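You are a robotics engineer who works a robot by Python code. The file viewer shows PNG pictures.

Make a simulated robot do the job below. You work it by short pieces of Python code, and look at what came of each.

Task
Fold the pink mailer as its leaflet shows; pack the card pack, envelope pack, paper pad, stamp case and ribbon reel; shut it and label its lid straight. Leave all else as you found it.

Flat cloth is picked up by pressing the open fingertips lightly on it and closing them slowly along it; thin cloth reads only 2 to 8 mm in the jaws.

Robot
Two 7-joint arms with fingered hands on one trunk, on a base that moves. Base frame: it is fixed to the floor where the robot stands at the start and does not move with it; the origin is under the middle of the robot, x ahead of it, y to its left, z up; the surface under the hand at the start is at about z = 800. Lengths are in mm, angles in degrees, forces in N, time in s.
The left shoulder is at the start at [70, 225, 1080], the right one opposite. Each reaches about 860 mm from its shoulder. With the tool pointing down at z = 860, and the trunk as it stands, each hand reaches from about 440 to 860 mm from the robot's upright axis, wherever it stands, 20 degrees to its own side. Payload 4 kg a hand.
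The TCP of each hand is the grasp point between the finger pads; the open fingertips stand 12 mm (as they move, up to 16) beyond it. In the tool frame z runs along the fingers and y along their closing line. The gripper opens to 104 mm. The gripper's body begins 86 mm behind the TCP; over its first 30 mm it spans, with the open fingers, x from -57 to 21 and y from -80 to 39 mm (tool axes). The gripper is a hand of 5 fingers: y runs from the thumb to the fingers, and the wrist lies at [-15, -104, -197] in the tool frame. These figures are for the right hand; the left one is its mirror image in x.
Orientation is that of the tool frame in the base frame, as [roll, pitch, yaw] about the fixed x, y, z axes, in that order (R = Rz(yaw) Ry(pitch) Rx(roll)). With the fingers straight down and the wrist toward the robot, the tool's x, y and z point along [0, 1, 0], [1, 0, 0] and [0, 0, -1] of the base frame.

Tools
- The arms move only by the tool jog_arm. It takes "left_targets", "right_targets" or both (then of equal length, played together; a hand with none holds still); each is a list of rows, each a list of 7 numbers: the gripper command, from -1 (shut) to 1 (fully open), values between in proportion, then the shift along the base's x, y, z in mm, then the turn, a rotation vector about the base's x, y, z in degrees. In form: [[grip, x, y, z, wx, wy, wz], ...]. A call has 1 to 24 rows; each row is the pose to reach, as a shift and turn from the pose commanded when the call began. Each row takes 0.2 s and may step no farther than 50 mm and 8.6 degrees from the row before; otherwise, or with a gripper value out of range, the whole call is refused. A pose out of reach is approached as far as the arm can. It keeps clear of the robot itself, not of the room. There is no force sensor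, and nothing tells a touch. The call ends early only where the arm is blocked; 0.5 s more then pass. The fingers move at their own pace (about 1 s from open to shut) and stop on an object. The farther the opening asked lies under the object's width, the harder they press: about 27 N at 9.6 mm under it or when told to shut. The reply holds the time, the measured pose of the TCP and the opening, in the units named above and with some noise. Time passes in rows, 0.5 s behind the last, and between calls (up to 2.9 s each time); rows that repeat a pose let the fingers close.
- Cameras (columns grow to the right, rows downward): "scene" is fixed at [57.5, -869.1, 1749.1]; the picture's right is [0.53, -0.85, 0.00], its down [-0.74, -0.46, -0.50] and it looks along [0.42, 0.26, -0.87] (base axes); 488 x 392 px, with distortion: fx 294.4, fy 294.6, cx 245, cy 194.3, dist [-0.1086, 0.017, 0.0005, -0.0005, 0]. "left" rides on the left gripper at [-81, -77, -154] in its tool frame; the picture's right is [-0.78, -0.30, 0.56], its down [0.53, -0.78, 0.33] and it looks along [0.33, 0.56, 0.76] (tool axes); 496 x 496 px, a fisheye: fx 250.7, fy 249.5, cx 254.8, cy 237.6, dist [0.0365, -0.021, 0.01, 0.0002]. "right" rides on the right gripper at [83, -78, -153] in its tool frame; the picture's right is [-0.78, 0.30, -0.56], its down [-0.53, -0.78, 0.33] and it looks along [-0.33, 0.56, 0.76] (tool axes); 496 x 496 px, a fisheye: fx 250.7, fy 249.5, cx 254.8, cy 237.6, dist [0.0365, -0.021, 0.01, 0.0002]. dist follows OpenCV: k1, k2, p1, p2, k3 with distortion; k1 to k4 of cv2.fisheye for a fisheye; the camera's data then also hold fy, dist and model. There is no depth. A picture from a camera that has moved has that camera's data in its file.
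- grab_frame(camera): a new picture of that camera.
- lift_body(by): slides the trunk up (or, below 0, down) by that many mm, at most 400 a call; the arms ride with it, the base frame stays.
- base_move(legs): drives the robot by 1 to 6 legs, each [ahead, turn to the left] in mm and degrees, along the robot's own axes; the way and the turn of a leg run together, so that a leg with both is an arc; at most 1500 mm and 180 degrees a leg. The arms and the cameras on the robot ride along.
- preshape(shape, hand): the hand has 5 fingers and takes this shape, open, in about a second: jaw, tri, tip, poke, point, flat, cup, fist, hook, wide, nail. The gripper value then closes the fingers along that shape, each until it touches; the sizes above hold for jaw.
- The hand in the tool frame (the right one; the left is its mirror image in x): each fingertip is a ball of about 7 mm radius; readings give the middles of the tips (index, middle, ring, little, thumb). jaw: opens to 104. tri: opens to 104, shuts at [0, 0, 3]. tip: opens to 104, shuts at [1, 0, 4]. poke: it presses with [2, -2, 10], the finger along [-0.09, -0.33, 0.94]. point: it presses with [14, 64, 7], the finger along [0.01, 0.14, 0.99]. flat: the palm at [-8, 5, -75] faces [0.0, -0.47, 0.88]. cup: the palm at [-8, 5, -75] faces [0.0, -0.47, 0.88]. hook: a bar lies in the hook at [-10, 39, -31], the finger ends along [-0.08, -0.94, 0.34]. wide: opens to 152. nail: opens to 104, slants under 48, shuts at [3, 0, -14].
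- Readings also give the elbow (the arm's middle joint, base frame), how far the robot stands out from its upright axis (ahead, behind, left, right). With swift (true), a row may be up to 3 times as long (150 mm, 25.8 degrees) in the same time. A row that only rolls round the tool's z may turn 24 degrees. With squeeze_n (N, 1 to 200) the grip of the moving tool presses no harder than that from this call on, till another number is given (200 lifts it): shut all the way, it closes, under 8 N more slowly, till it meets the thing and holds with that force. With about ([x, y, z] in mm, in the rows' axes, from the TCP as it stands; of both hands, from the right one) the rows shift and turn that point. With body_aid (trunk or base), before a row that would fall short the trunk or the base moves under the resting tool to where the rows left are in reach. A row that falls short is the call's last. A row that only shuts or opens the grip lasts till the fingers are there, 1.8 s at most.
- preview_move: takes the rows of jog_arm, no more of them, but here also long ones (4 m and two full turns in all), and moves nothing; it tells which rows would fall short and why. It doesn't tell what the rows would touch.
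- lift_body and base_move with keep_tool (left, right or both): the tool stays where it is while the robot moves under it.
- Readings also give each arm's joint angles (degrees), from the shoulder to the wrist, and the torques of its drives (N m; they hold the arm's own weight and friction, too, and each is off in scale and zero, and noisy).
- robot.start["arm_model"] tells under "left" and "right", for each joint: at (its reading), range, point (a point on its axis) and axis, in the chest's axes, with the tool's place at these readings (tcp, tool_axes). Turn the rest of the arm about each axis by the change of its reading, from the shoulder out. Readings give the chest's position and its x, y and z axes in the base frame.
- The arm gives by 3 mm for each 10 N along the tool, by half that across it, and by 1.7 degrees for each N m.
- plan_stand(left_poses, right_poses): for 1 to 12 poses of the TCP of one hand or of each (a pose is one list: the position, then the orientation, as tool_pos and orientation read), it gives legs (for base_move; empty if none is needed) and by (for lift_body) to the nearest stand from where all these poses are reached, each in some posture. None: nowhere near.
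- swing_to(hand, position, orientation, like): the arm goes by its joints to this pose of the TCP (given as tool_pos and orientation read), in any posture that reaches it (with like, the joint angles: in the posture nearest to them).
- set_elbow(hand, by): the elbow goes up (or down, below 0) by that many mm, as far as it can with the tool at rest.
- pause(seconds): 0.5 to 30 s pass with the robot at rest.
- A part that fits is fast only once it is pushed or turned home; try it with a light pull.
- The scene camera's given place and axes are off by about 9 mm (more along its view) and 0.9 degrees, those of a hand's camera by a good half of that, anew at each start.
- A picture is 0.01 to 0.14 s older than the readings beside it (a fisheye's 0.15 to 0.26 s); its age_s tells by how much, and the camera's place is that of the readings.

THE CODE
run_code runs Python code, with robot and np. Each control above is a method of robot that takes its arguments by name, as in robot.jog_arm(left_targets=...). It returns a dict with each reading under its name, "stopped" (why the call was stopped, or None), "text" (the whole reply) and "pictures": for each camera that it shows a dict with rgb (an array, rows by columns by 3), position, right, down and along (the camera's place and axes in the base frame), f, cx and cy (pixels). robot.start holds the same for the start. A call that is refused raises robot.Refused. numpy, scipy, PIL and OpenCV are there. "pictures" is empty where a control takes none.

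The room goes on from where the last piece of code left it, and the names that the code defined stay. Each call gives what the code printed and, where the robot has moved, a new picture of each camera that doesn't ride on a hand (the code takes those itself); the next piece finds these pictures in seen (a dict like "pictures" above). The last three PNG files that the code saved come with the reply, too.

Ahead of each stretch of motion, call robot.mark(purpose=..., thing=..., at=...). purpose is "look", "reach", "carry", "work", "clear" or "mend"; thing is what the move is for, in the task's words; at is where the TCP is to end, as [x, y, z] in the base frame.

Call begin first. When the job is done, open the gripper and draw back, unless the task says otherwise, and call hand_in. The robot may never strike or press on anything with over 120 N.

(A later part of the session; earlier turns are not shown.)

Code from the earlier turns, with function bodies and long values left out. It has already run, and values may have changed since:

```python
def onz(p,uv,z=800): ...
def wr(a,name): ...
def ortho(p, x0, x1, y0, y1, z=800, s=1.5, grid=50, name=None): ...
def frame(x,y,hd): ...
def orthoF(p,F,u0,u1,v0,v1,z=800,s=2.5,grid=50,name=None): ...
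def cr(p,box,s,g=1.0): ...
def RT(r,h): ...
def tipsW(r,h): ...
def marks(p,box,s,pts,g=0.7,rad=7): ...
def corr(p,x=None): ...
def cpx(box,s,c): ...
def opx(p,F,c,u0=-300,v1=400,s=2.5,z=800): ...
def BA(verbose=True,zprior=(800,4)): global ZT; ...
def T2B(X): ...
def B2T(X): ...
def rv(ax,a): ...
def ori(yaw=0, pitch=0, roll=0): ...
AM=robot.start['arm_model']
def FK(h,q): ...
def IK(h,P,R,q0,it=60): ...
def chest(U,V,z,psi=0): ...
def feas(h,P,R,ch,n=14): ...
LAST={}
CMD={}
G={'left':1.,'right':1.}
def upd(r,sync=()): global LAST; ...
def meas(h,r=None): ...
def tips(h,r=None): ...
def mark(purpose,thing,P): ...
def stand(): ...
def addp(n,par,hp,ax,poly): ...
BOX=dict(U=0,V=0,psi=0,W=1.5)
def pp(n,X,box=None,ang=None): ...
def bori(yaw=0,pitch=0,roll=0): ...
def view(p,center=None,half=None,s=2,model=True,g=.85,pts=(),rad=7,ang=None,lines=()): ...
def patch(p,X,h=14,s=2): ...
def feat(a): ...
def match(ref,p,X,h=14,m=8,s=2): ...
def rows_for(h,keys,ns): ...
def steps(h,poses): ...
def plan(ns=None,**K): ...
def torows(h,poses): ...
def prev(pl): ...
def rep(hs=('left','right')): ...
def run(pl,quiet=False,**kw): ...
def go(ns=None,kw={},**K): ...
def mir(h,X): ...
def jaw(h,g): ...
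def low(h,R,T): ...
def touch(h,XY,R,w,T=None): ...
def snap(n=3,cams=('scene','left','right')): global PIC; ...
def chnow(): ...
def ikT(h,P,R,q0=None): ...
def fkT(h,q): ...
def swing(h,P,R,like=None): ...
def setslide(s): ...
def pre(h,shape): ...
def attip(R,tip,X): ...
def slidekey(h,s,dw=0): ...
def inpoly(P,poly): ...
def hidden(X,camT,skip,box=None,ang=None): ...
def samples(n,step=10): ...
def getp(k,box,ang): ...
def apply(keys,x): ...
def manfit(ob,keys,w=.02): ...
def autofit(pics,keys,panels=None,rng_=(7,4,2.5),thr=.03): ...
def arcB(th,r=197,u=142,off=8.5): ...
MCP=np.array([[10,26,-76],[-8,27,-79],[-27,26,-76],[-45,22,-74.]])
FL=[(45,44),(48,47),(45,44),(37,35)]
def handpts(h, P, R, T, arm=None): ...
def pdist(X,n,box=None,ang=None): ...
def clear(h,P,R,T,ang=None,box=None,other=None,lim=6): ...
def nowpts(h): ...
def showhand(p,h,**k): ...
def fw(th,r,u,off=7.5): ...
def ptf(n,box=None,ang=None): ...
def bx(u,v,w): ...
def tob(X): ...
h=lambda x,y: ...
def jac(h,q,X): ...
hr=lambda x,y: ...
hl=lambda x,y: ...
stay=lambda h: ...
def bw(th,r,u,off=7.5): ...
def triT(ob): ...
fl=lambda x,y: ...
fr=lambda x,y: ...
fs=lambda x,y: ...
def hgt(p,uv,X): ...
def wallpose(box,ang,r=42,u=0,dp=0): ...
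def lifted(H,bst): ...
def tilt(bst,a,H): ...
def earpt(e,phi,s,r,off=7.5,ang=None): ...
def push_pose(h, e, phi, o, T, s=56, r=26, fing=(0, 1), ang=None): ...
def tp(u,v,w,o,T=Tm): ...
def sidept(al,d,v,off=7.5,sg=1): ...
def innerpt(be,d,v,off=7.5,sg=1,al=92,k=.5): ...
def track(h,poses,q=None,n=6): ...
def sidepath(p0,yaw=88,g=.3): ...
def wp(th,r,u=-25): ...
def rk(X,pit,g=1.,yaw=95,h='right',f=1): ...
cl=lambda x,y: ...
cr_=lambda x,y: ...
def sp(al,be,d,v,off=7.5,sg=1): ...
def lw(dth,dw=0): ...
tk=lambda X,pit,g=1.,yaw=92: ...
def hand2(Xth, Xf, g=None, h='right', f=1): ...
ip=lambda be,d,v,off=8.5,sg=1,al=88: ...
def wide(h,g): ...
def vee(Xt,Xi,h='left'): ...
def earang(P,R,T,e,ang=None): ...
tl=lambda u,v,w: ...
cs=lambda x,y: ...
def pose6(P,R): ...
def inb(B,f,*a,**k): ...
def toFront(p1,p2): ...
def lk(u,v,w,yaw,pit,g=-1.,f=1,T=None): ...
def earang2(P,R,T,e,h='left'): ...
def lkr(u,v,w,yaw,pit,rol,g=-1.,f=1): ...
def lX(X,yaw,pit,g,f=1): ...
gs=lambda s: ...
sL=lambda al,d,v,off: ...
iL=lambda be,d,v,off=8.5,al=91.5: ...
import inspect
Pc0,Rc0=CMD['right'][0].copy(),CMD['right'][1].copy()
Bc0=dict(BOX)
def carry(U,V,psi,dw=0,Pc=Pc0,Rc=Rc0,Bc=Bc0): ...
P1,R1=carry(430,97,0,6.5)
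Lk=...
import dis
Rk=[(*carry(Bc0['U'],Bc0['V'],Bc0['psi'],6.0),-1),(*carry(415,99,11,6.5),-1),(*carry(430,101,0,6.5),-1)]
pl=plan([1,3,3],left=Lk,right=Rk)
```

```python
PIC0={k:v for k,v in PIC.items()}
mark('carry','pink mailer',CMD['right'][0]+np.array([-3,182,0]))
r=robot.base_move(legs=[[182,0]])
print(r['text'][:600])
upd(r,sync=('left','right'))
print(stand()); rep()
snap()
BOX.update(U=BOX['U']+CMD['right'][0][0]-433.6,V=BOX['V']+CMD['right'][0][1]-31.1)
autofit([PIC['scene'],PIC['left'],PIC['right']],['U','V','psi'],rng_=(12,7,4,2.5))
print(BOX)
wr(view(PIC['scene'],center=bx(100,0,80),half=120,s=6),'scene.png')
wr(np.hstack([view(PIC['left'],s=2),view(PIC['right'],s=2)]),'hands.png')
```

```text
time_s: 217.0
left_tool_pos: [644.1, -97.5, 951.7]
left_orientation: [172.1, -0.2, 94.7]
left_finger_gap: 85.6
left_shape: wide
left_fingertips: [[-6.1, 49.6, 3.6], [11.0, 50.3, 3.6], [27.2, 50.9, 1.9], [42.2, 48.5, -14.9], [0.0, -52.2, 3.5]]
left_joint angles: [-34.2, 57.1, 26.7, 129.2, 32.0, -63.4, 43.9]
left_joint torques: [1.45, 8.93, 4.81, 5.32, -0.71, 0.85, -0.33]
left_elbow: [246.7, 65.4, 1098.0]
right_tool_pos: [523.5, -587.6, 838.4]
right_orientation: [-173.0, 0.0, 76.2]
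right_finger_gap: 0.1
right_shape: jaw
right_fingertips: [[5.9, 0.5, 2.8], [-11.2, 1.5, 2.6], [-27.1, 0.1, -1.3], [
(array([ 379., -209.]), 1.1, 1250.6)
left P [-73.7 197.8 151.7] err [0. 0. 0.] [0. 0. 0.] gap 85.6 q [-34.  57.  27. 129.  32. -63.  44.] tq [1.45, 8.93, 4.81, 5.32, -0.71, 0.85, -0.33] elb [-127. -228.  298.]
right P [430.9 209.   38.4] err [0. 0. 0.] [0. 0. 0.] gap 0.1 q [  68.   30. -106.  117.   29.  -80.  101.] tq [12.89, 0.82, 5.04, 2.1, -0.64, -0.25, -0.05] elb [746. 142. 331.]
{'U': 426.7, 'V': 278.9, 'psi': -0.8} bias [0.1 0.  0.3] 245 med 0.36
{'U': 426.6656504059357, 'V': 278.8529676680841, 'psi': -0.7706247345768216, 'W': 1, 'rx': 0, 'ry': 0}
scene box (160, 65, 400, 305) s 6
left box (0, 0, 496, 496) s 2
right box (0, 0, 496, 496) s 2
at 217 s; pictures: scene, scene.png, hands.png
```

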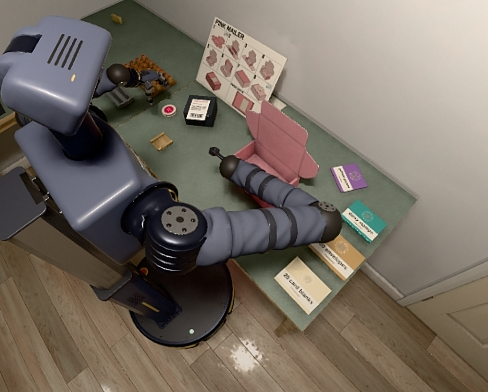

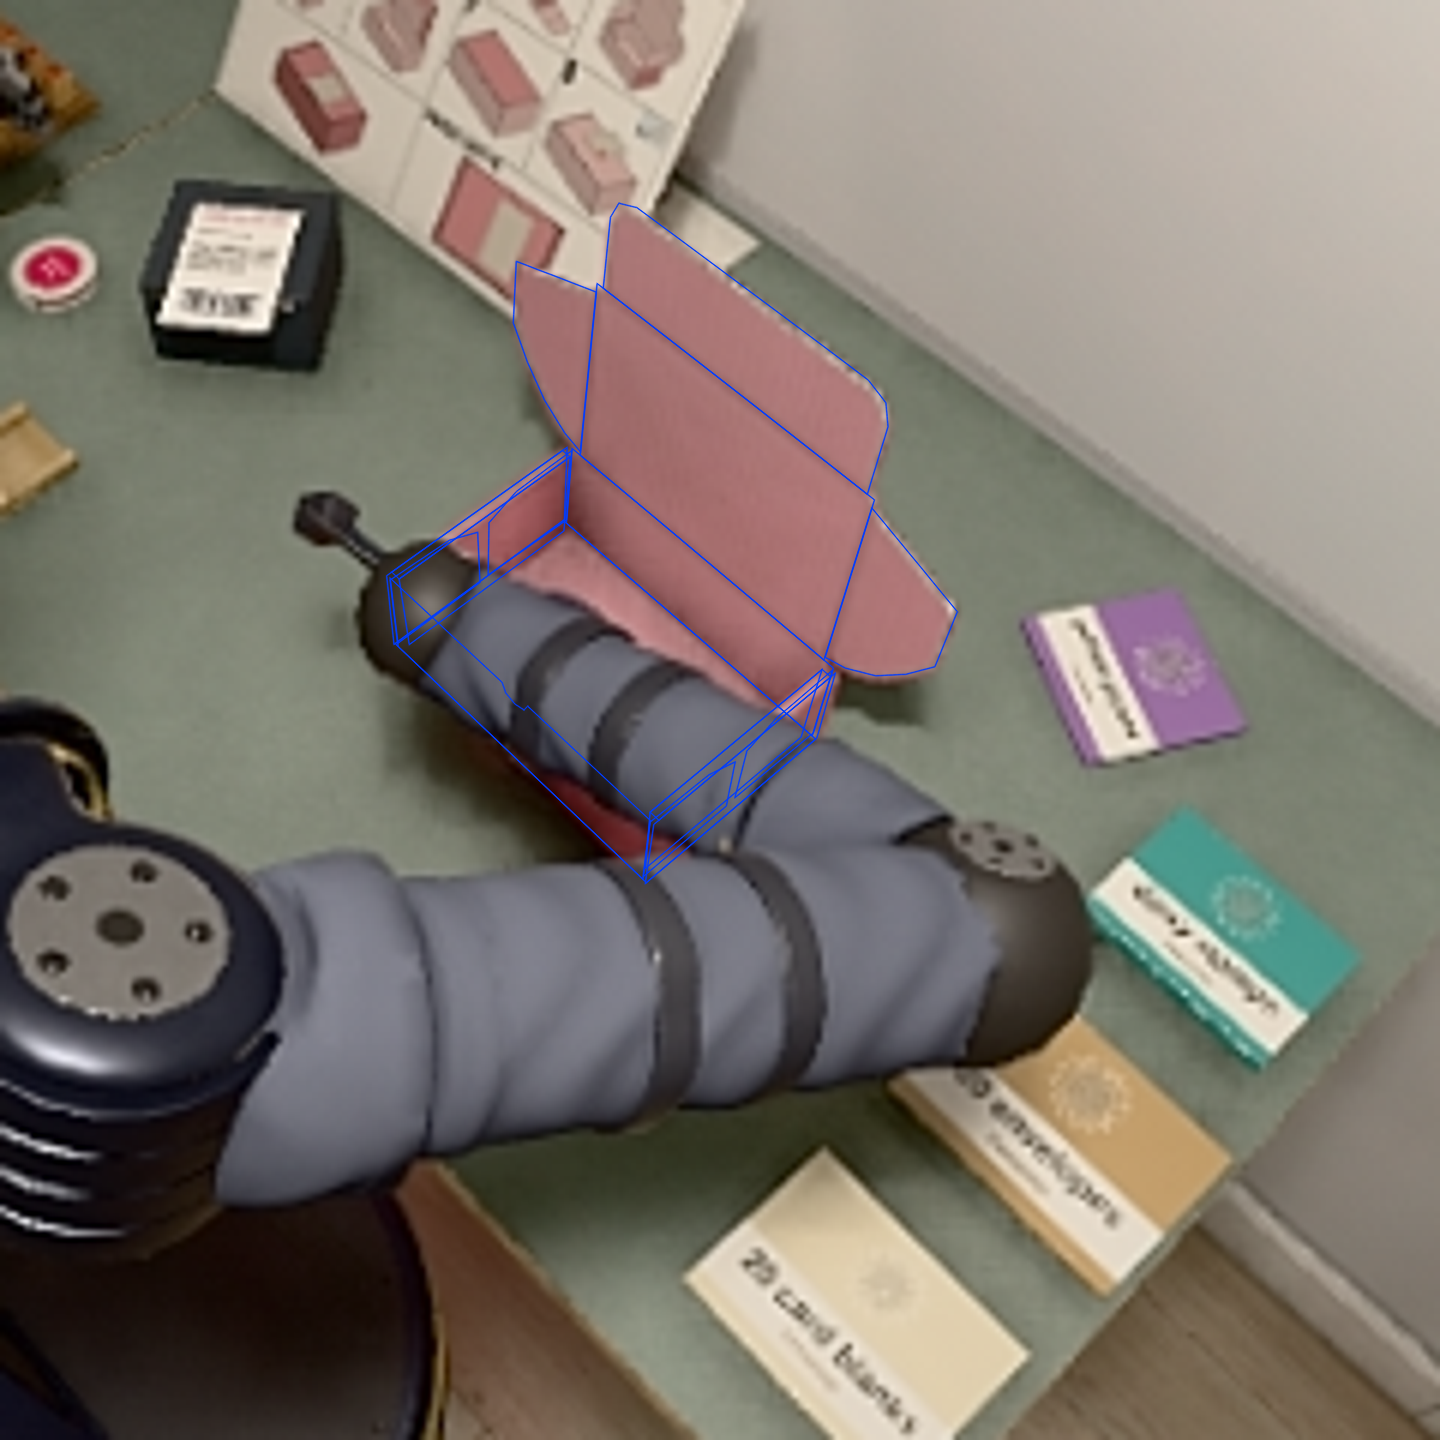

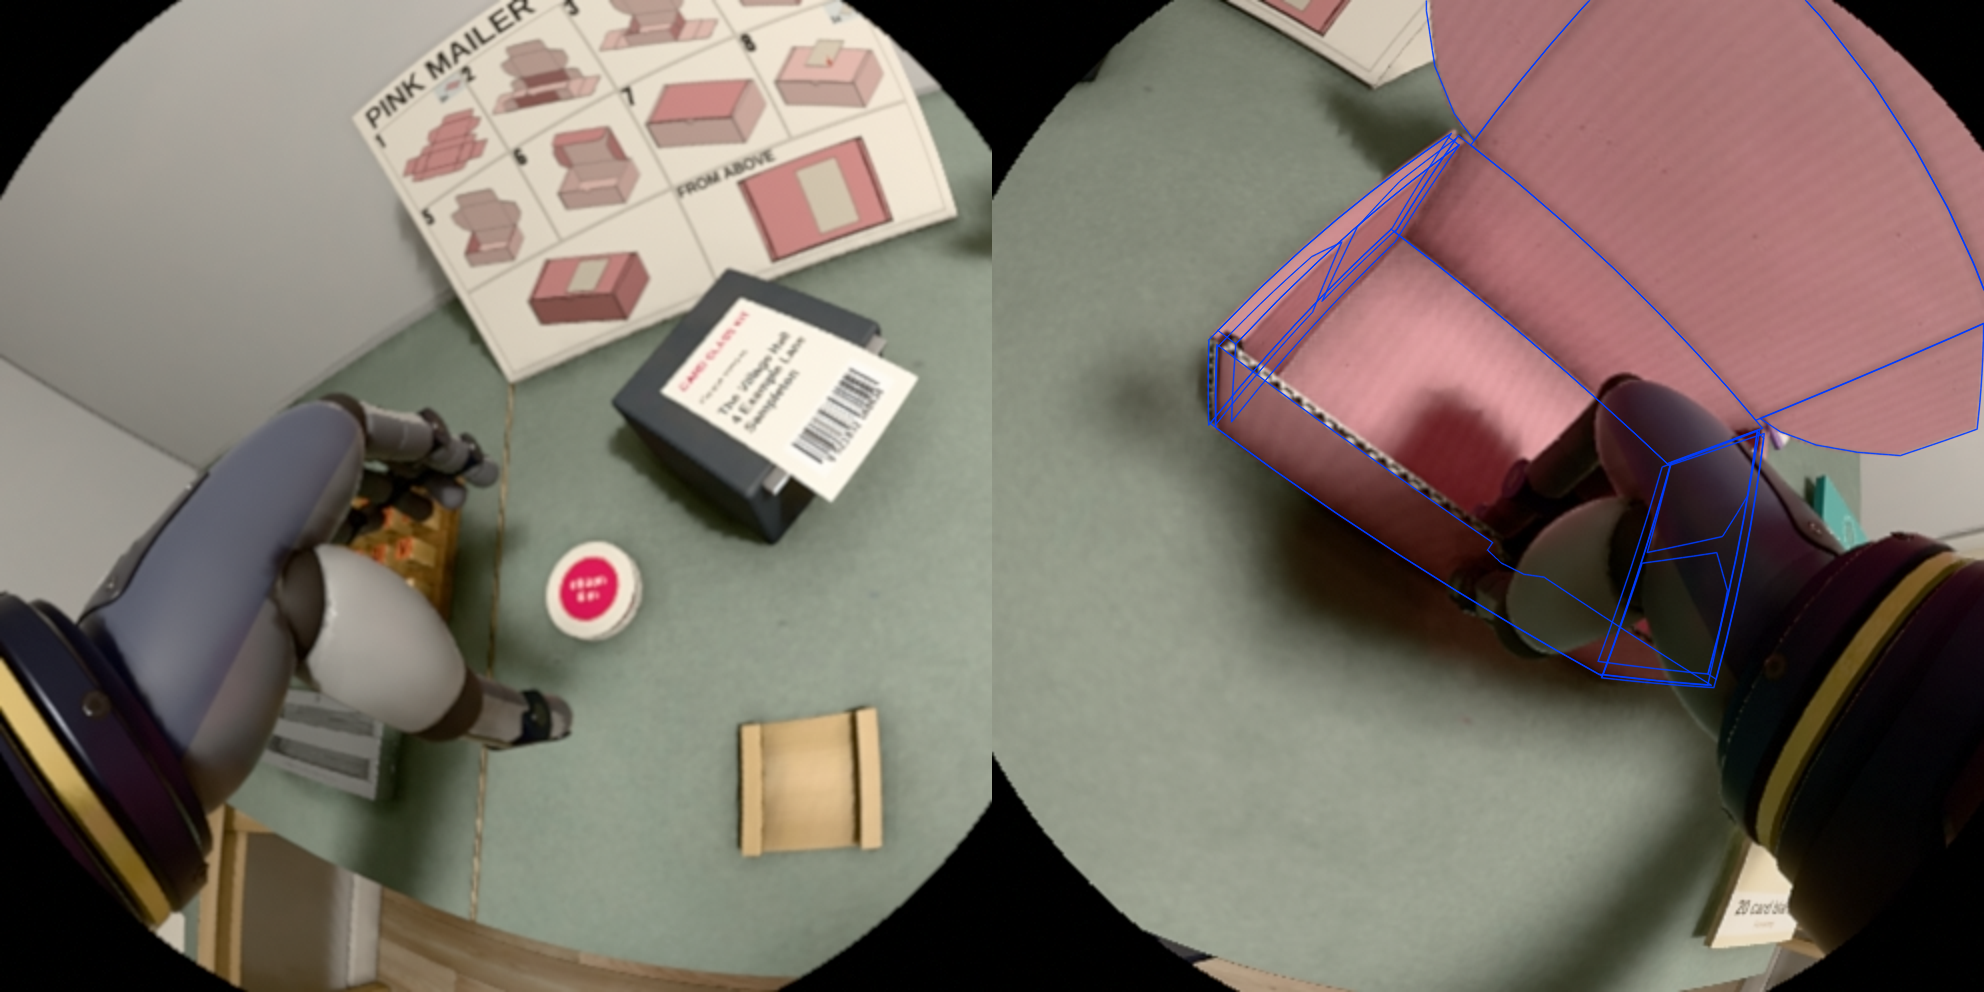

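```python
PIC1={k:v for k,v in PIC.items()}
def item(c,psi,pitch=0,W=17,dx=5):
    R=ori(psi,pitch,0)
    return np.array([c[0],c[1],W])+R[:,0]*dx,R
seq=[(np.array([445,205,108.]),ori(0,-3,0)),(np.array([620,150,115.]),ori(-1,0,0)),item((799,100),-1.5,W=80),item((799,100),-1.5,W=17),item((799,100),-1.5,W=110),(bx(0,-3,110),bori(0,4)),(bx(0,-3,15),bori(0,4)),(bx(0,-3,110),bori(0,4)),item((807,261),-2,W=100),item((807,261),-2,W=17),item((801,420),-2,W=100),item((801,420),-2,W=20),item((660,545),-28,W=100),item((660,545),-28,W=10),item((660,545),-28,10,W=10)]
for s,t in zip(seq,track('right',seq)): print(s[0],t)
print(wide('right',gs(120)), jaw('right',1))
pts=handpts('right',np.zeros(3),np.eye(3),wide('right',gs(120)))
print(type(pts), [type(x) for x in pts] if isinstance(pts,tuple) else len(pts))
X,rr,nm=pts
for a,b,c in zip(X,rr,nm):
    if c in('f1','th'): print(c,a,b)
```

```text
[445. 205. 108.] (array([  73.,   34., -103.,  128.,   31.,  -88.,  102.]), np.float64(0.2), array([764., 143., 364.]))
[620. 150. 115.] (array([  74.,   76., -114.,  143.,   15.,  -70.,   92.]), np.float64(24.6), array([916., -32., 416.]))
[794.  100.1  80. ] (array([  69.,  109., -116.,  132.,   13.,  -28.,   72.]), np.float64(0.0), array([ 923., -214.,  476.]))
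[794.  100.1  17. ] (array([  80.,  100., -137.,  124.,   -8.,  -28.,   92.]), np.float64(0.0), array([ 931., -172.,  444.]))
[794.  100.1 110. ] (array([  65.,  113., -108.,  136.,   23.,  -29.,   64.]), np.float64(0.0), array([ 917., -228.,  492.]))
[426.6 275.9 110. ] (array([  76.,   29., -104.,  118.,   28.,  -83.,  101.]), np.float64(0.1), array([742., 157., 373.]))
[426.6 275.9  15. ] (array([  67.,   26., -110.,  107.,   17.,  -76.,  105.]), np.float64(0.0), array([727., 147., 324.]))
[426.6 275.9 110. ] (array([  76.,   29., -104.,  118.,   28.,  -83.,  101.]), np.float64(0.0), array([742., 157., 373.]))
[802.  261.2 100. ] (array([  85.,   87., -114.,  113.,   45.,  -35.,   54.]), np.float64(0.2), array([931., -93., 440.]))
[802.  261.2  17. ] (array([  74.,   79., -117.,  103.,   24.,  -26.,   76.]), np.float64(0.0), array([922., -50., 420.]))
[796.  420.2 100. ] (array([  91.,   60., -121.,   80.,   69.,  -29.,   41.]), np.float64(0.0), array([878.,  51., 445.]))
[796.  420.2  20. ] (array([  81.,   54., -121.,   71.,   64.,  -19.,   48.]), np.float64(0.0), array([857.,  74., 407.]))
[655.6 547.3 100. ] (array([  83.,   25., -111.,   48.,   64.,  -50.,   72.]), np.float64(0.1), array([717., 175., 408.]))
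[655.6 547.3  10. ] (array([  72.,   16., -111.,   29.,   66.,  -40.,   67.]), np.float64(0.1), array([668., 174., 345.]))
[655.6 547.3  10. ] (array([  74.,   19., -119.,   42.,   45.,  -40.,   94.]), np.float64(0.0), array([689., 172., 354.]))
[[  6.   59.9   2.6]
 [-11.   59.9   3.7]
 [-28.   60.8  -0.3]
 [-43.   57.7 -19.3]
 [  0.  -60.1   1.7]] [[  6.  59.   3.]
 [-11.  59.   4.]
 [-28.  60.   0.]
 [-43.  57. -19.]
 [  0. -59.   2.]]
<class 'tuple'> [<class 'numpy.ndarray'>, <class 'numpy.ndarray'>, <class 'numpy.ndarray'>]
f1 [ -8.  27. -79.] 10.0
f1 [ -8.2  31.  -74.5] 10.0
f1 [ -8.4  35.  -70.1] 10.0
f1 [ -8.6  39.  -65.6] 10.0
f1 [ -8.8  43.  -61.1] 10.0
f1 [ -9.   47.  -56.7] 10.0
f1 [ -9.1  51.  -52.2] 10.0
f1 [ -9.3  55.  -47.7] 10.0
f1 [ -9.5  59.  -43.3] 10.0
f1 [ -9.5  59.  -43.3] 10.0
f1 [ -9.7  59.2 -36.6] 9.571428571428571
f1 [ -9.9  59.3 -29.9] 9.142857142857142
f1 [-10.2  59.4 -23.2] 8.714285714285715
f1 [-10.4  59.5 -16.4] 8.285714285714286
f1 [-10.6  59.7  -9.7] 7.857142857142858
f1 [-10.8  59.8  -3. ] 7.428571428571429
f1 [-11.   59.9   3.7] 7.0
th [  6. -32. -98.] 18.0
th [  5.7 -34.  -92.4] 17.444444444444443
th [  5.3 -36.  -86.7] 16.88888888888889
th [  5.  -38.1 -81.1] 16.333333333333332
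th [  4.6 -40.1 -75.4] 15.777777777777779
th [  4.3 -42.1 -69.8] 15.222222222222221
th [  3.9 -44.1 -64.2] 14.666666666666668
th [  3.6 -46.1 -58.5] 14.11111111111111
th [  3.2 -48.2 -52.9] 13.555555555555555
th [  2.9 -50.2 -47.3] 13.0
th [  2.9 -50.2 -47.3] 10.0
th [  2.5 -51.4 -41.1] 9.625
th [  2.2 -52.7 -35. ] 9.25
th [  1.8 -53.9 -28.9] 8.875
th [  1.5 -55.1 -22.8] 8.5
th [  1.1 -56.4 -16.7] 8.125
th [  0.7 -57.6 -10.6] 7.75
th [  0.4 -58.8  -4.4] 7.375
th [  0.  -60.1   1.7] 7.0
at 217 s; pictures: none, as the robot has not moved
```

```python
mark('clear','pink mailer',CMD['right'][0]+np.array([10,0,70]))
pre('right','wide')
rep(('right',)); print(G, LAST['right_fingertips'])
Pc,Rc=item((799,100),-1.5,W=75)
K=[(np.array([440,212,104.]),ori(0,-4,0),gs(145)),(np.array([600,222,118.]),ori(-1,-2,0),gs(140)),(np.array([750,160,105.]),ori(-1.5,0,0),gs(136)),(Pc,Rc,gs(136))]
pl=plan([2,4,4,3],right=K)
for P,R,g in pl['right']: print(P,round(g,2),clear('right',P,R,wide('right',g),lim=12))
print(track('right',[(k[0],k[1]) for k in K]))
prev(pl)
```

```text
[[7.4, 78.6, -12.1], [-10.7, 81.1, -12.3], [-28.8, 76.9, -12.6], [-47.9, 72.1, -31.2], [-0.9, -78.4, -10.5]] 144.5
right P [431.  209.   38.2] err [ 0.1  0.  -0.2] [ 0.  -0.1 -0.1] gap 144.5 q [  68.   30. -106.  117.   29.  -80.  101.] tq [13.13, -0.01, 5.39, 2.96, -0.77, -0.3, -0.06] elb [746. 142. 331.]
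{'left': 0.1333333333333333, 'right': 1.0} [[7.4, 78.6, -12.1], [-10.7, 81.1, -12.3], [-28.8, 76.9, -12.6], [-47.9, 72.1, -31.2], [-0.9, -78.4, -10.5]]
[434.3 210.3  74.2] 0.87 {}
[440. 212. 104.] 0.73 {}
[455.7 214.1 109.2] 0.72 {}
[484.9 216.7 113.2] 0.71 {}
[522.2 219.3 115.9] 0.69 {}
[562.3 221.2 117.5] 0.68 {}
[600. 222. 118.] 0.67 {}
[639.  215.6 116.9] 0.65 {}
[682.  199.8 114. ] 0.64 {}
[721.4 179.6 109.9] 0.63 {}
[750. 160. 105.] 0.61 {}
[769.4 138.2  95.8] 0.61 {}
[784.9 114.9  83.2] 0.61 {}
[794.  100.1  75. ] 0.61 {}
[(array([  73.,   33., -103.,  126.,   33.,  -87.,  101.]), np.float64(0.2), array([760., 145., 364.])), (array([  78.,   65., -107.,  134.,   30.,  -68.,   87.]), np.float64(0.0), array([892.,  23., 412.])), (array([  75.,   98., -112.,  134.,   25.,  -41.,   69.]), np.float64(0.0), array([ 933., -157.,  452.])), (array([  72.,  109., -120.,  132.,   13.,  -28.,   71.]), np.float64(0.0), array([ 923., -215.,  469.]))]
14 rows: every row is in reach
right fingertips at the last pose, as now bent (base frame): [[404.0, -926.0, 889.0], [400.0, -943.0, 889.0], [392.0, -959.0, 889.0], [383.0, -975.0, 910.0], [246.0, -886.0, 889.0]]
at 218 s; pictures: scene
```

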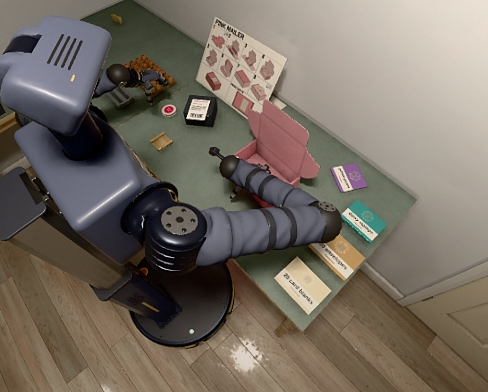

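```python
mark('reach','card pack',Pc)
run(pl)
print(LAST['right_fingertips'])
snap()
autofit([PIC['scene'],PIC['right']],['U','V','psi'])
CARD=np.array([[723,49,17],[725,155,17],[875,151,17],[873,45,17.]])
wr(view(PIC['scene'],center=bx(60,0,60),half=90,s=8,model=False),'scene.png')
wr(view(PIC['right'],s=3,pts=list(CARD)+list(tips('right')),rad=1),'hands.png')
```

```text
left P [-73.  196.3 150.5] err [ 0.6 -1.5 -1.2] [ 0.1  0.  -0.1] gap 85.6 q [-34.  57.  27. 129.  32. -64.  44.] tq [1.09, 8.83, 5.22, 5.23, -0.74, 0.84, -0.33] elb [-125. -228.  299.]
right P [794.   99.6  77.5] err [-0.  -0.5  2.5] [-0.1  0.1  0. ] gap 119.4 q [  70.  110. -117.  132.   15.  -28.   70.] tq [0.84, 3.63, 4.34, 2.0, -0.29, 0.14, 0.01] elb [ 923. -217.  471.]
[[6.2, 67.8, -1.6], [-11.1, 68.7, -0.4], [-28.3, 69.2, -5.8], [-43.0, 66.3, -25.3], [-0.1, -69.3, -2.6]]
{'U': 429.2, 'V': 282.3, 'psi': -1.5} bias [0.3 1.4] 349 med 0.21
scene box (183, 91, 363, 271) s 8
right box (0, 0, 496, 496) s 3
at 221 s; pictures: scene, scene.png, hands.png
```

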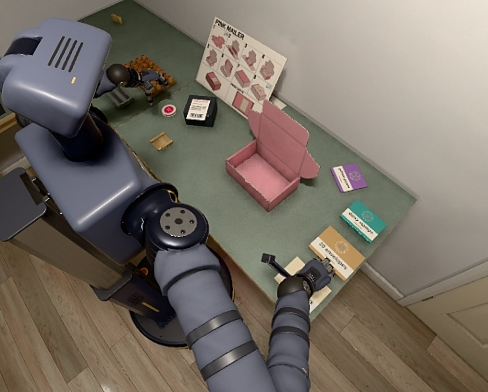

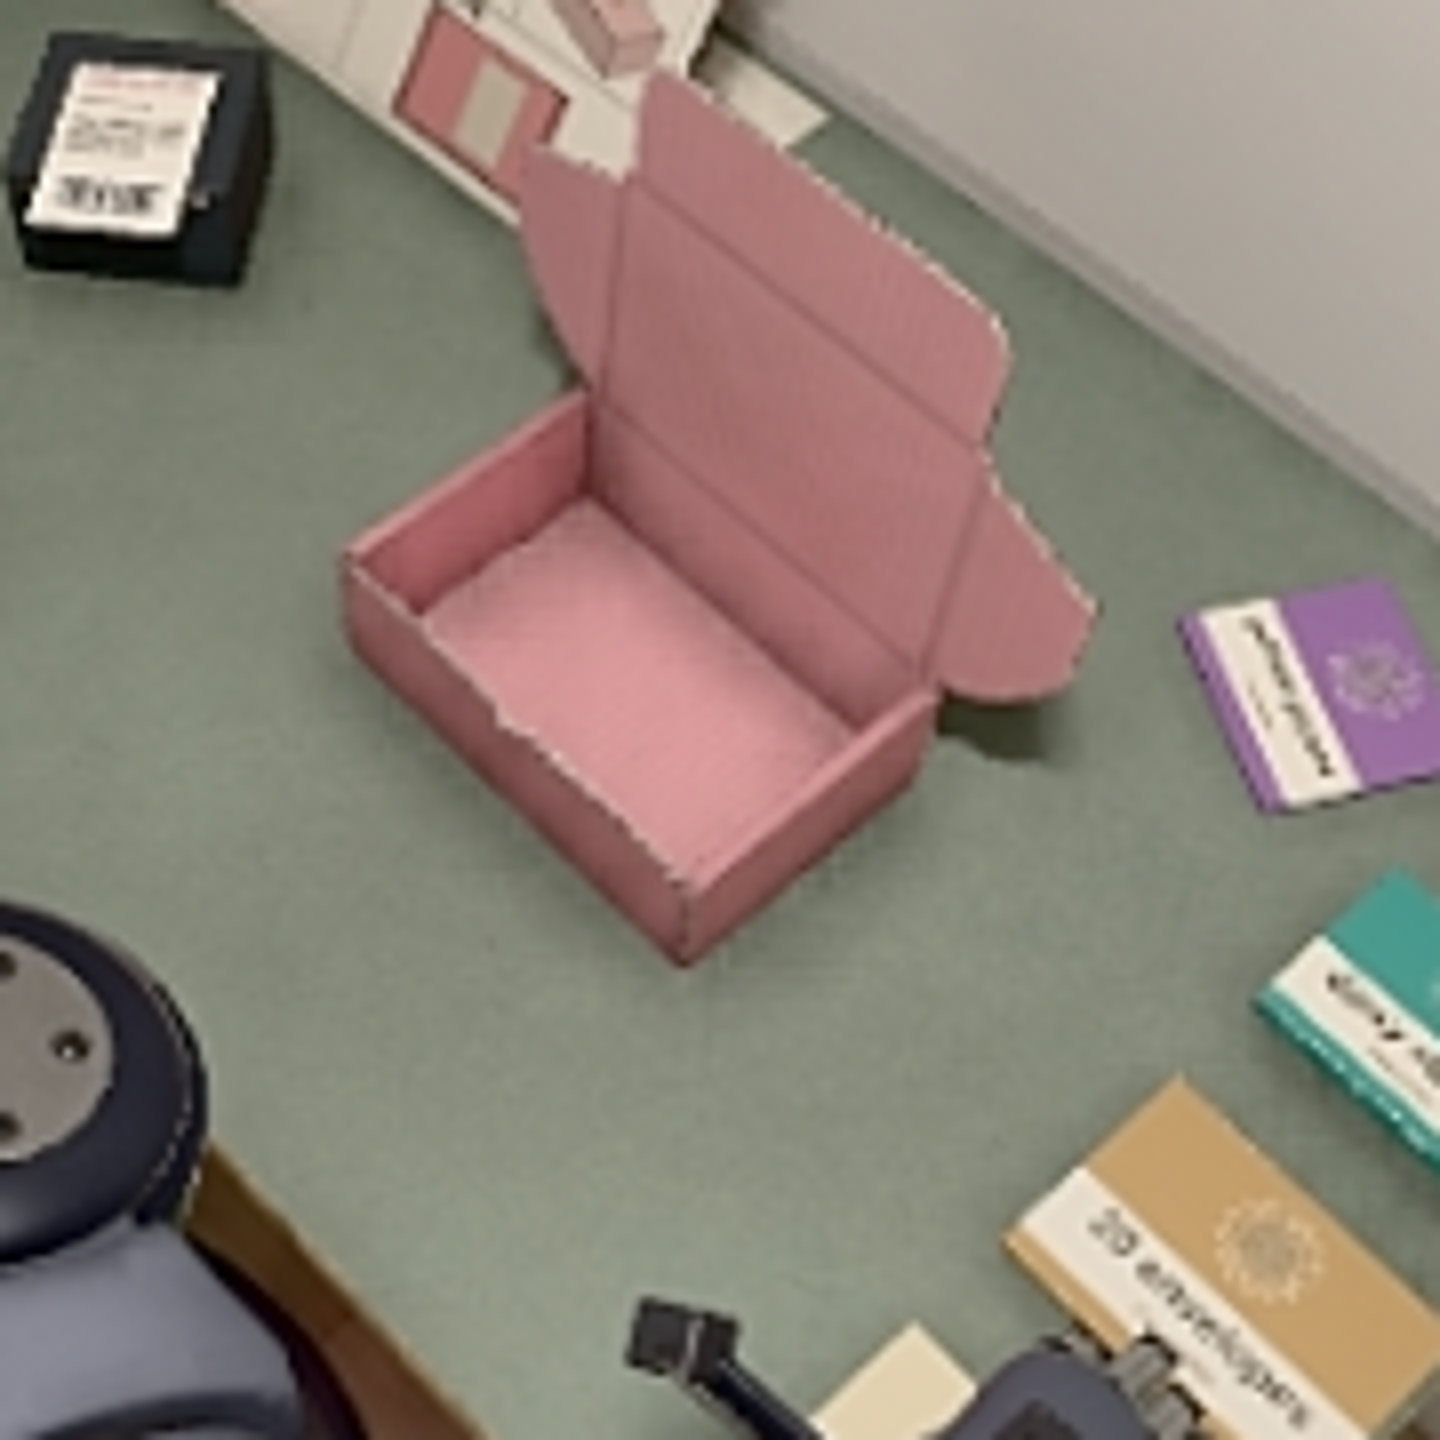

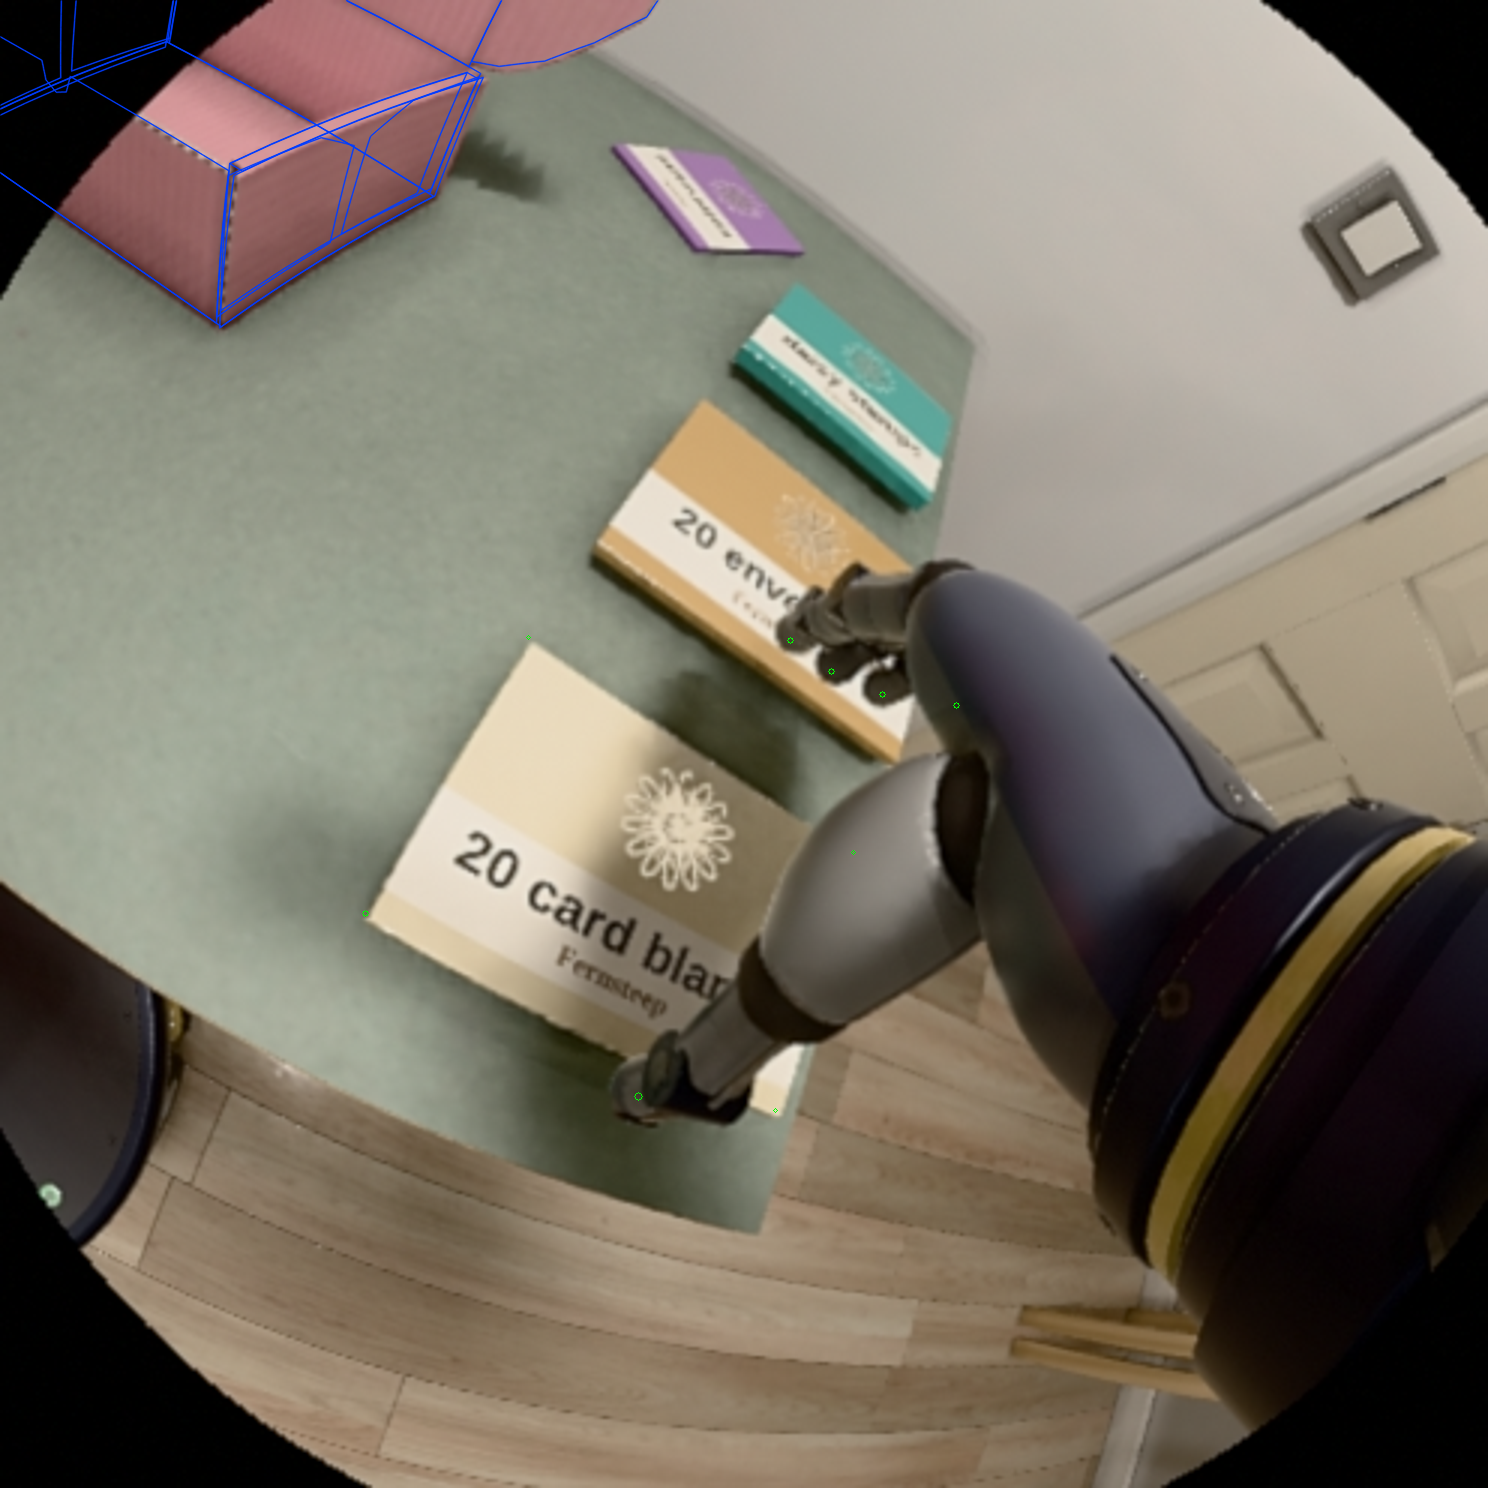

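```python
PIC2=dict(PIC)
def onW(p,px,W,s=3,box=(0,0)):
    uv=[cpx(box,s,c) for c in px]
    X=onz(corr(p),uv,800+W)
    return np.array([B2T(x) for x in X])
p=PIC['right']
print('card',onW(p,[(531,643),(365,917),(779,1116)],17))
print('env',onW(p,[(704,400),(596,543),(897,752)],16))
print('env low',onW(p,[(591,557),(893,764)],9.5))
print('stamp',onW(p,[(799,284),(737,350),(928,497),(953,416)],21))
print('pad',onW(p,[(612,145),(725,154),(803,251),(695,249)],5))
wr(view(p,center=np.array([760,380,10.]),half=85,s=8,model=False),'a.png')
```

```text
card [[726.8 153.9  17. ]
 [723.3  47.9  17. ]
 [875.2  43.5  17. ]]
env [[731.6 318.8  16. ]
 [727.4 207.1  16. ]
 [885.2 207.2  16. ]]
env low [[729.1 205.2   9.5]
 [889.4 205.4   9.5]]
stamp [[736.8 471.3  21. ]
 [730.2 364.3  21. ]
 [865.1 371.2  21. ]
 [870.4 470.6  21. ]]
pad [[577.4 509.4   5. ]
 [630.1 612.2   5. ]
 [726.5 551.7   5. ]
 [672.5 454.3   5. ]]
right box (173, 42, 343, 212) s 8
at 221 s; pictures: a.png
```

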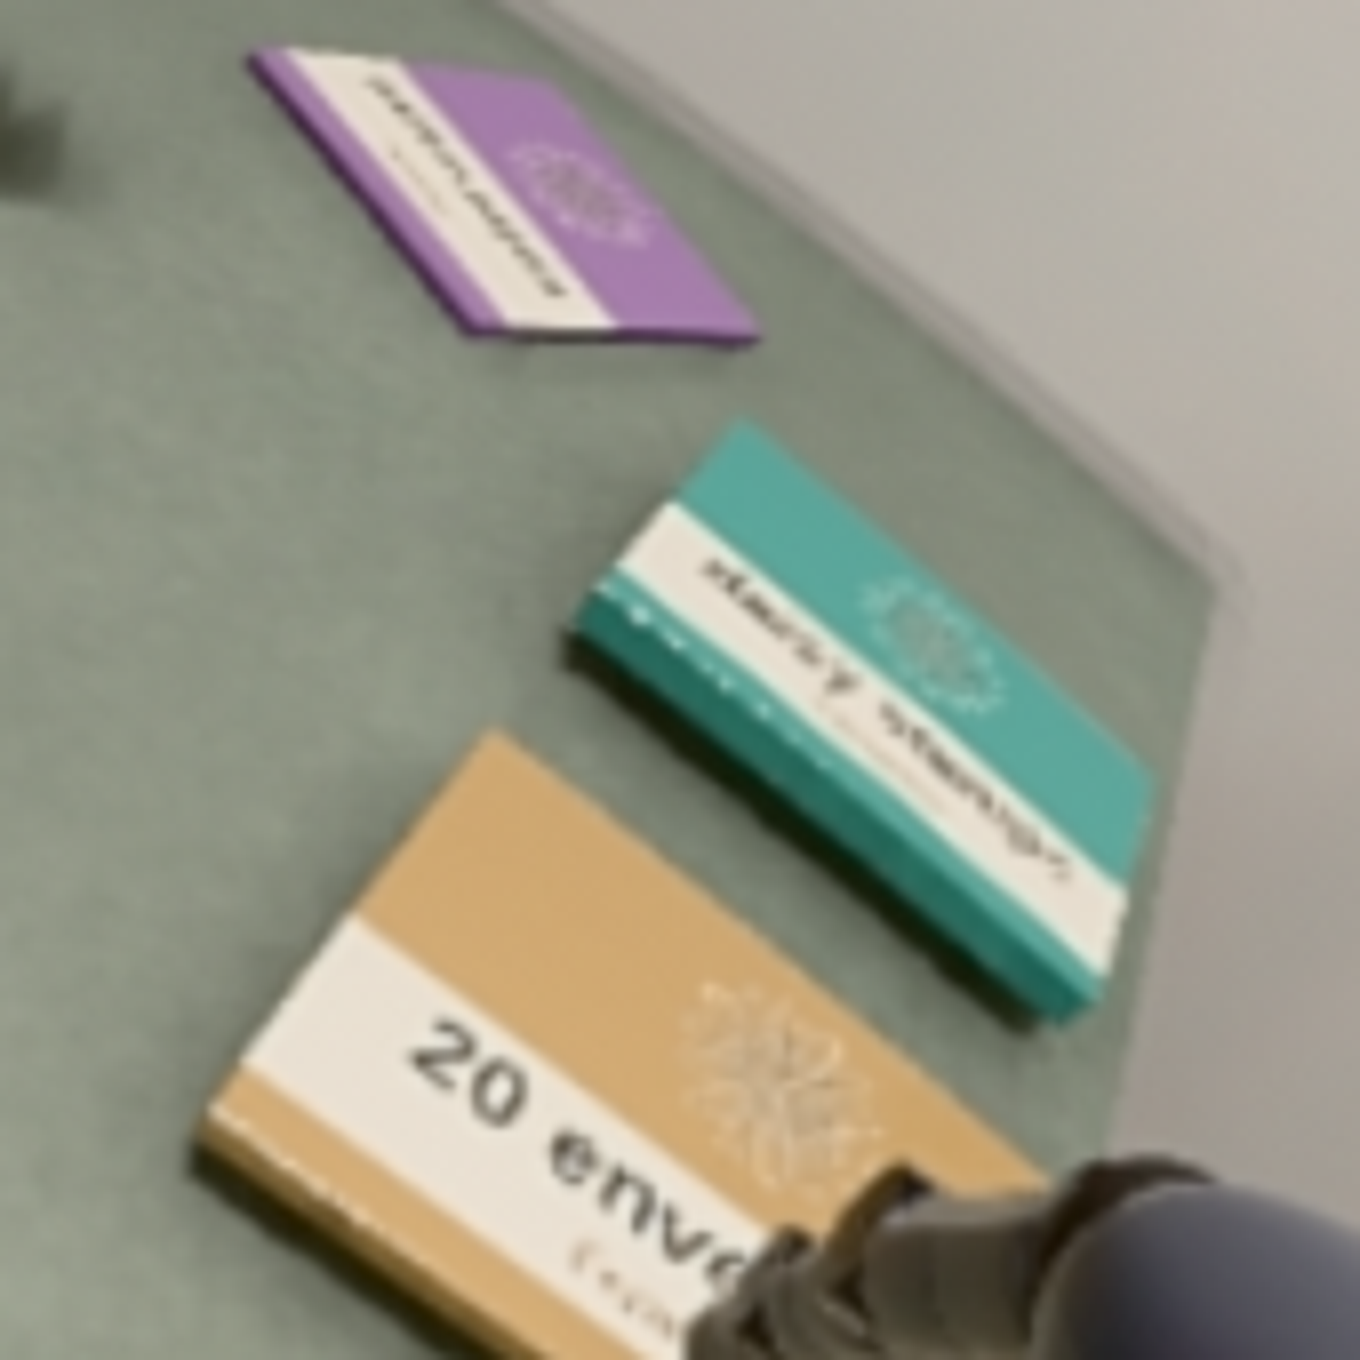

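```python
Pg,Rg=item((801,98.7),-1.7,W=14.2)
mark('reach','card pack',Pg)
go([2,2],right=[(Pg+[0,0,14],Rg,gs(134)),(Pg,Rg,gs(130))])
print(tips('right'))
snap(cams=('right',))
wr(view(PIC['right'],s=3,pts=list(tips('right')),model=False),'hands.png')
```

```text
left P [-72.9 196.4 150.2] err [ 0.8 -1.3 -1.5] [-0.   0.1  0.1] gap 85.6 q [-34.  57.  27. 129.  32. -64.  44.] tq [1.59, 9.06, 5.32, 5.16, -0.7, 0.77, -0.38] elb [-126. -229.  297.]
right P [796.2 100.   14.6] err [0.2 1.1 0.4] [ 0.1 -0.1 -0.1] gap 116.9 q [  76.   99. -134.  124.  -10.  -29.   95.] tq [2.47, 2.88, 3.42, 2.14, -0.41, -0.06, 0.01] elb [ 932. -168.  445.]
[[792.6 164.4  16.1]
 [808.6 164.1  15. ]
 [825.2 165.   19.4]
 [840.8 161.3  39.2]
 [794.2  40.7  13.9]]
right box (0, 0, 496, 496) s 3
at 223 s; pictures: scene, hands.png
```

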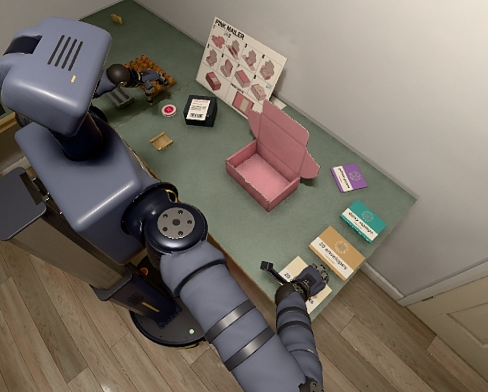

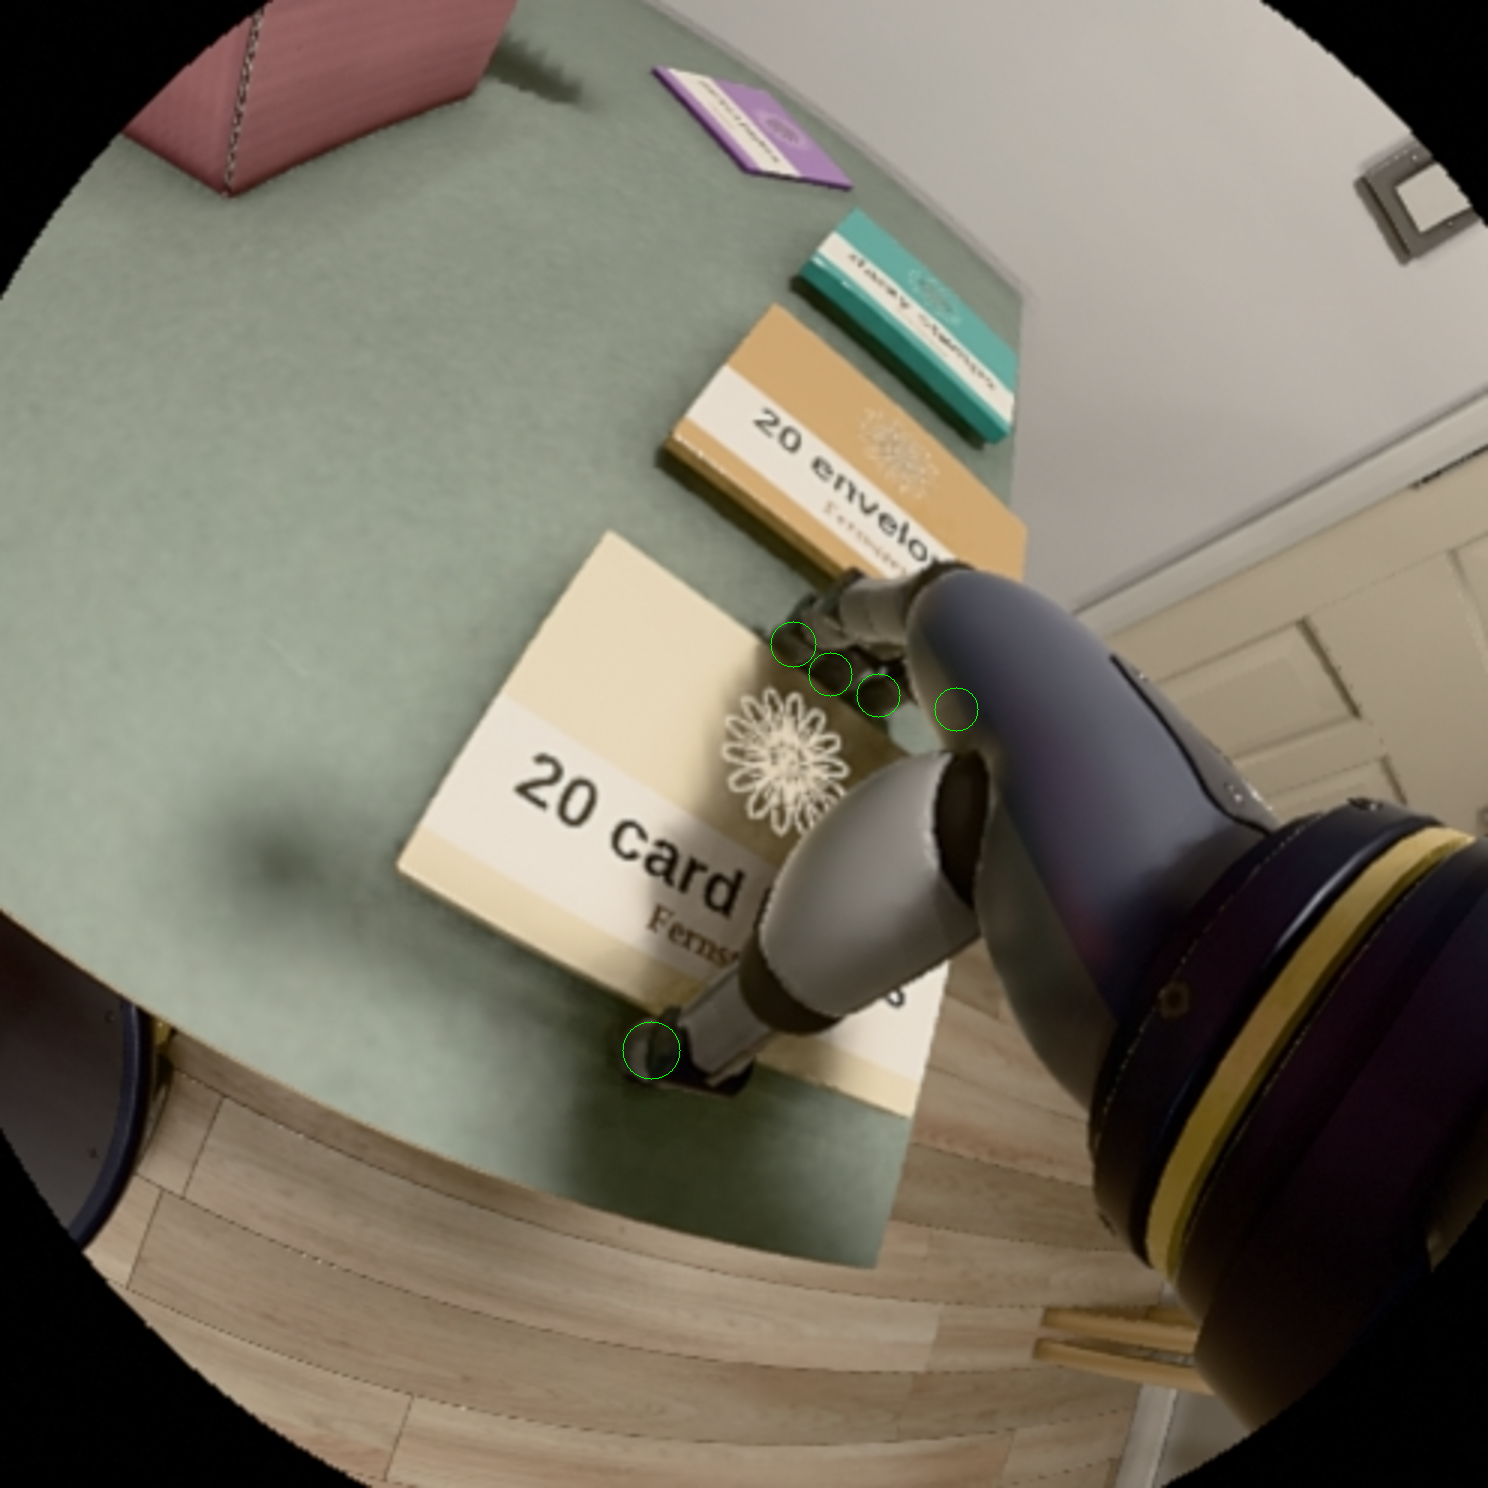

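```python
PIC3=dict(PIC)
def tri2(obs):
    return triT([(p,cpx((0,0),s,c)) for p,s,c in obs])
for a,b in [((531,643),(609,531)),((365,917),(397,864)),((779,1116),(908,1116)),((704,400),(777,304)),((596,543),(670,436)),((799,284),(856,209)),((612,145),(653,69)),((803,251),(852,185))]:
    print(tri2([(PIC2['right'],3,a),(PIC3['right'],3,b)]))
mark('reach','card pack',Pg-[0,0,1.5])
go([1,1],kw={'squeeze_n':15},right=[(Pg-[0,0,1.5],Rg,gs(128)),(Pg-[0,0,1.5],Rg,gs(100))])
print(tips('right'))
```

```text
(array([726.3, 142.6,  36.2]), array([0.5, 0.5]))
(array([721.6,  40.6,  80.3]), array([0.2, 0.2]))
(array([873.5,  45.1,  18.6]), array([1.8, 1.8]))
(array([731.6, 314.4,  19.4]), array([0.3, 0.3]))
(array([727.5, 206.1,  17.2]), array([0.1, 0.1]))
(array([736.8, 478.8,  17.3]), array([0.3, 0.3]))
(array([573.1, 527. ,  -3.5]), array([0.7, 0.7]))
(array([726.5, 560.7,   0.9]), array([0.2, 0.2]))
left P [-73.3 196.6 150.1] err [ 0.3 -1.2 -1.6] [-0.   0.1  0.1] gap 85.6 q [-34.  57.  26. 129.  32. -63.  44.] tq [1.45, 9.0, 4.91, 5.27, -0.72, 0.85, -0.34] elb [-127. -229.  302.]
right P [795.2 101.4  15.6] err [-0.8  2.5  2.9] [ 0.1 -0.1 -0.1] gap 100.8 q [  75.   99. -134.  123.  -11.  -29.   96.] tq [0.05, 3.66, 1.63, 2.39, -0.04, 0.11, -0.11] elb [ 933. -164.  449.]
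[[791.8 158.5  12.6]
 [808.6 156.2  13.1]
 [824.6 156.8  16.5]
 [838.6 150.6  30.2]
 [793.   39.6  14. ]]
at 224 s; pictures: scene
```

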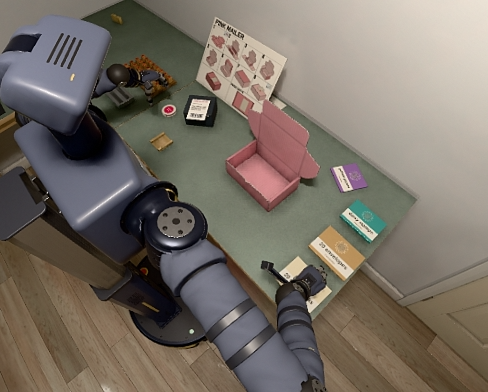

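```python
snap(cams=('right','scene'))
wr(view(PIC['right'],s=3,pts=list(tips('right')),model=False),'hands.png')
print(onW(PIC['right'],[(609,531),(397,864),(908,1116)],17))
```

```text
right box (0, 0, 496, 496) s 3
[[727.3 162.   17. ]
 [723.5  55.8  17. ]
 [874.2  49.9  17. ]]
at 224 s; pictures: hands.png
```

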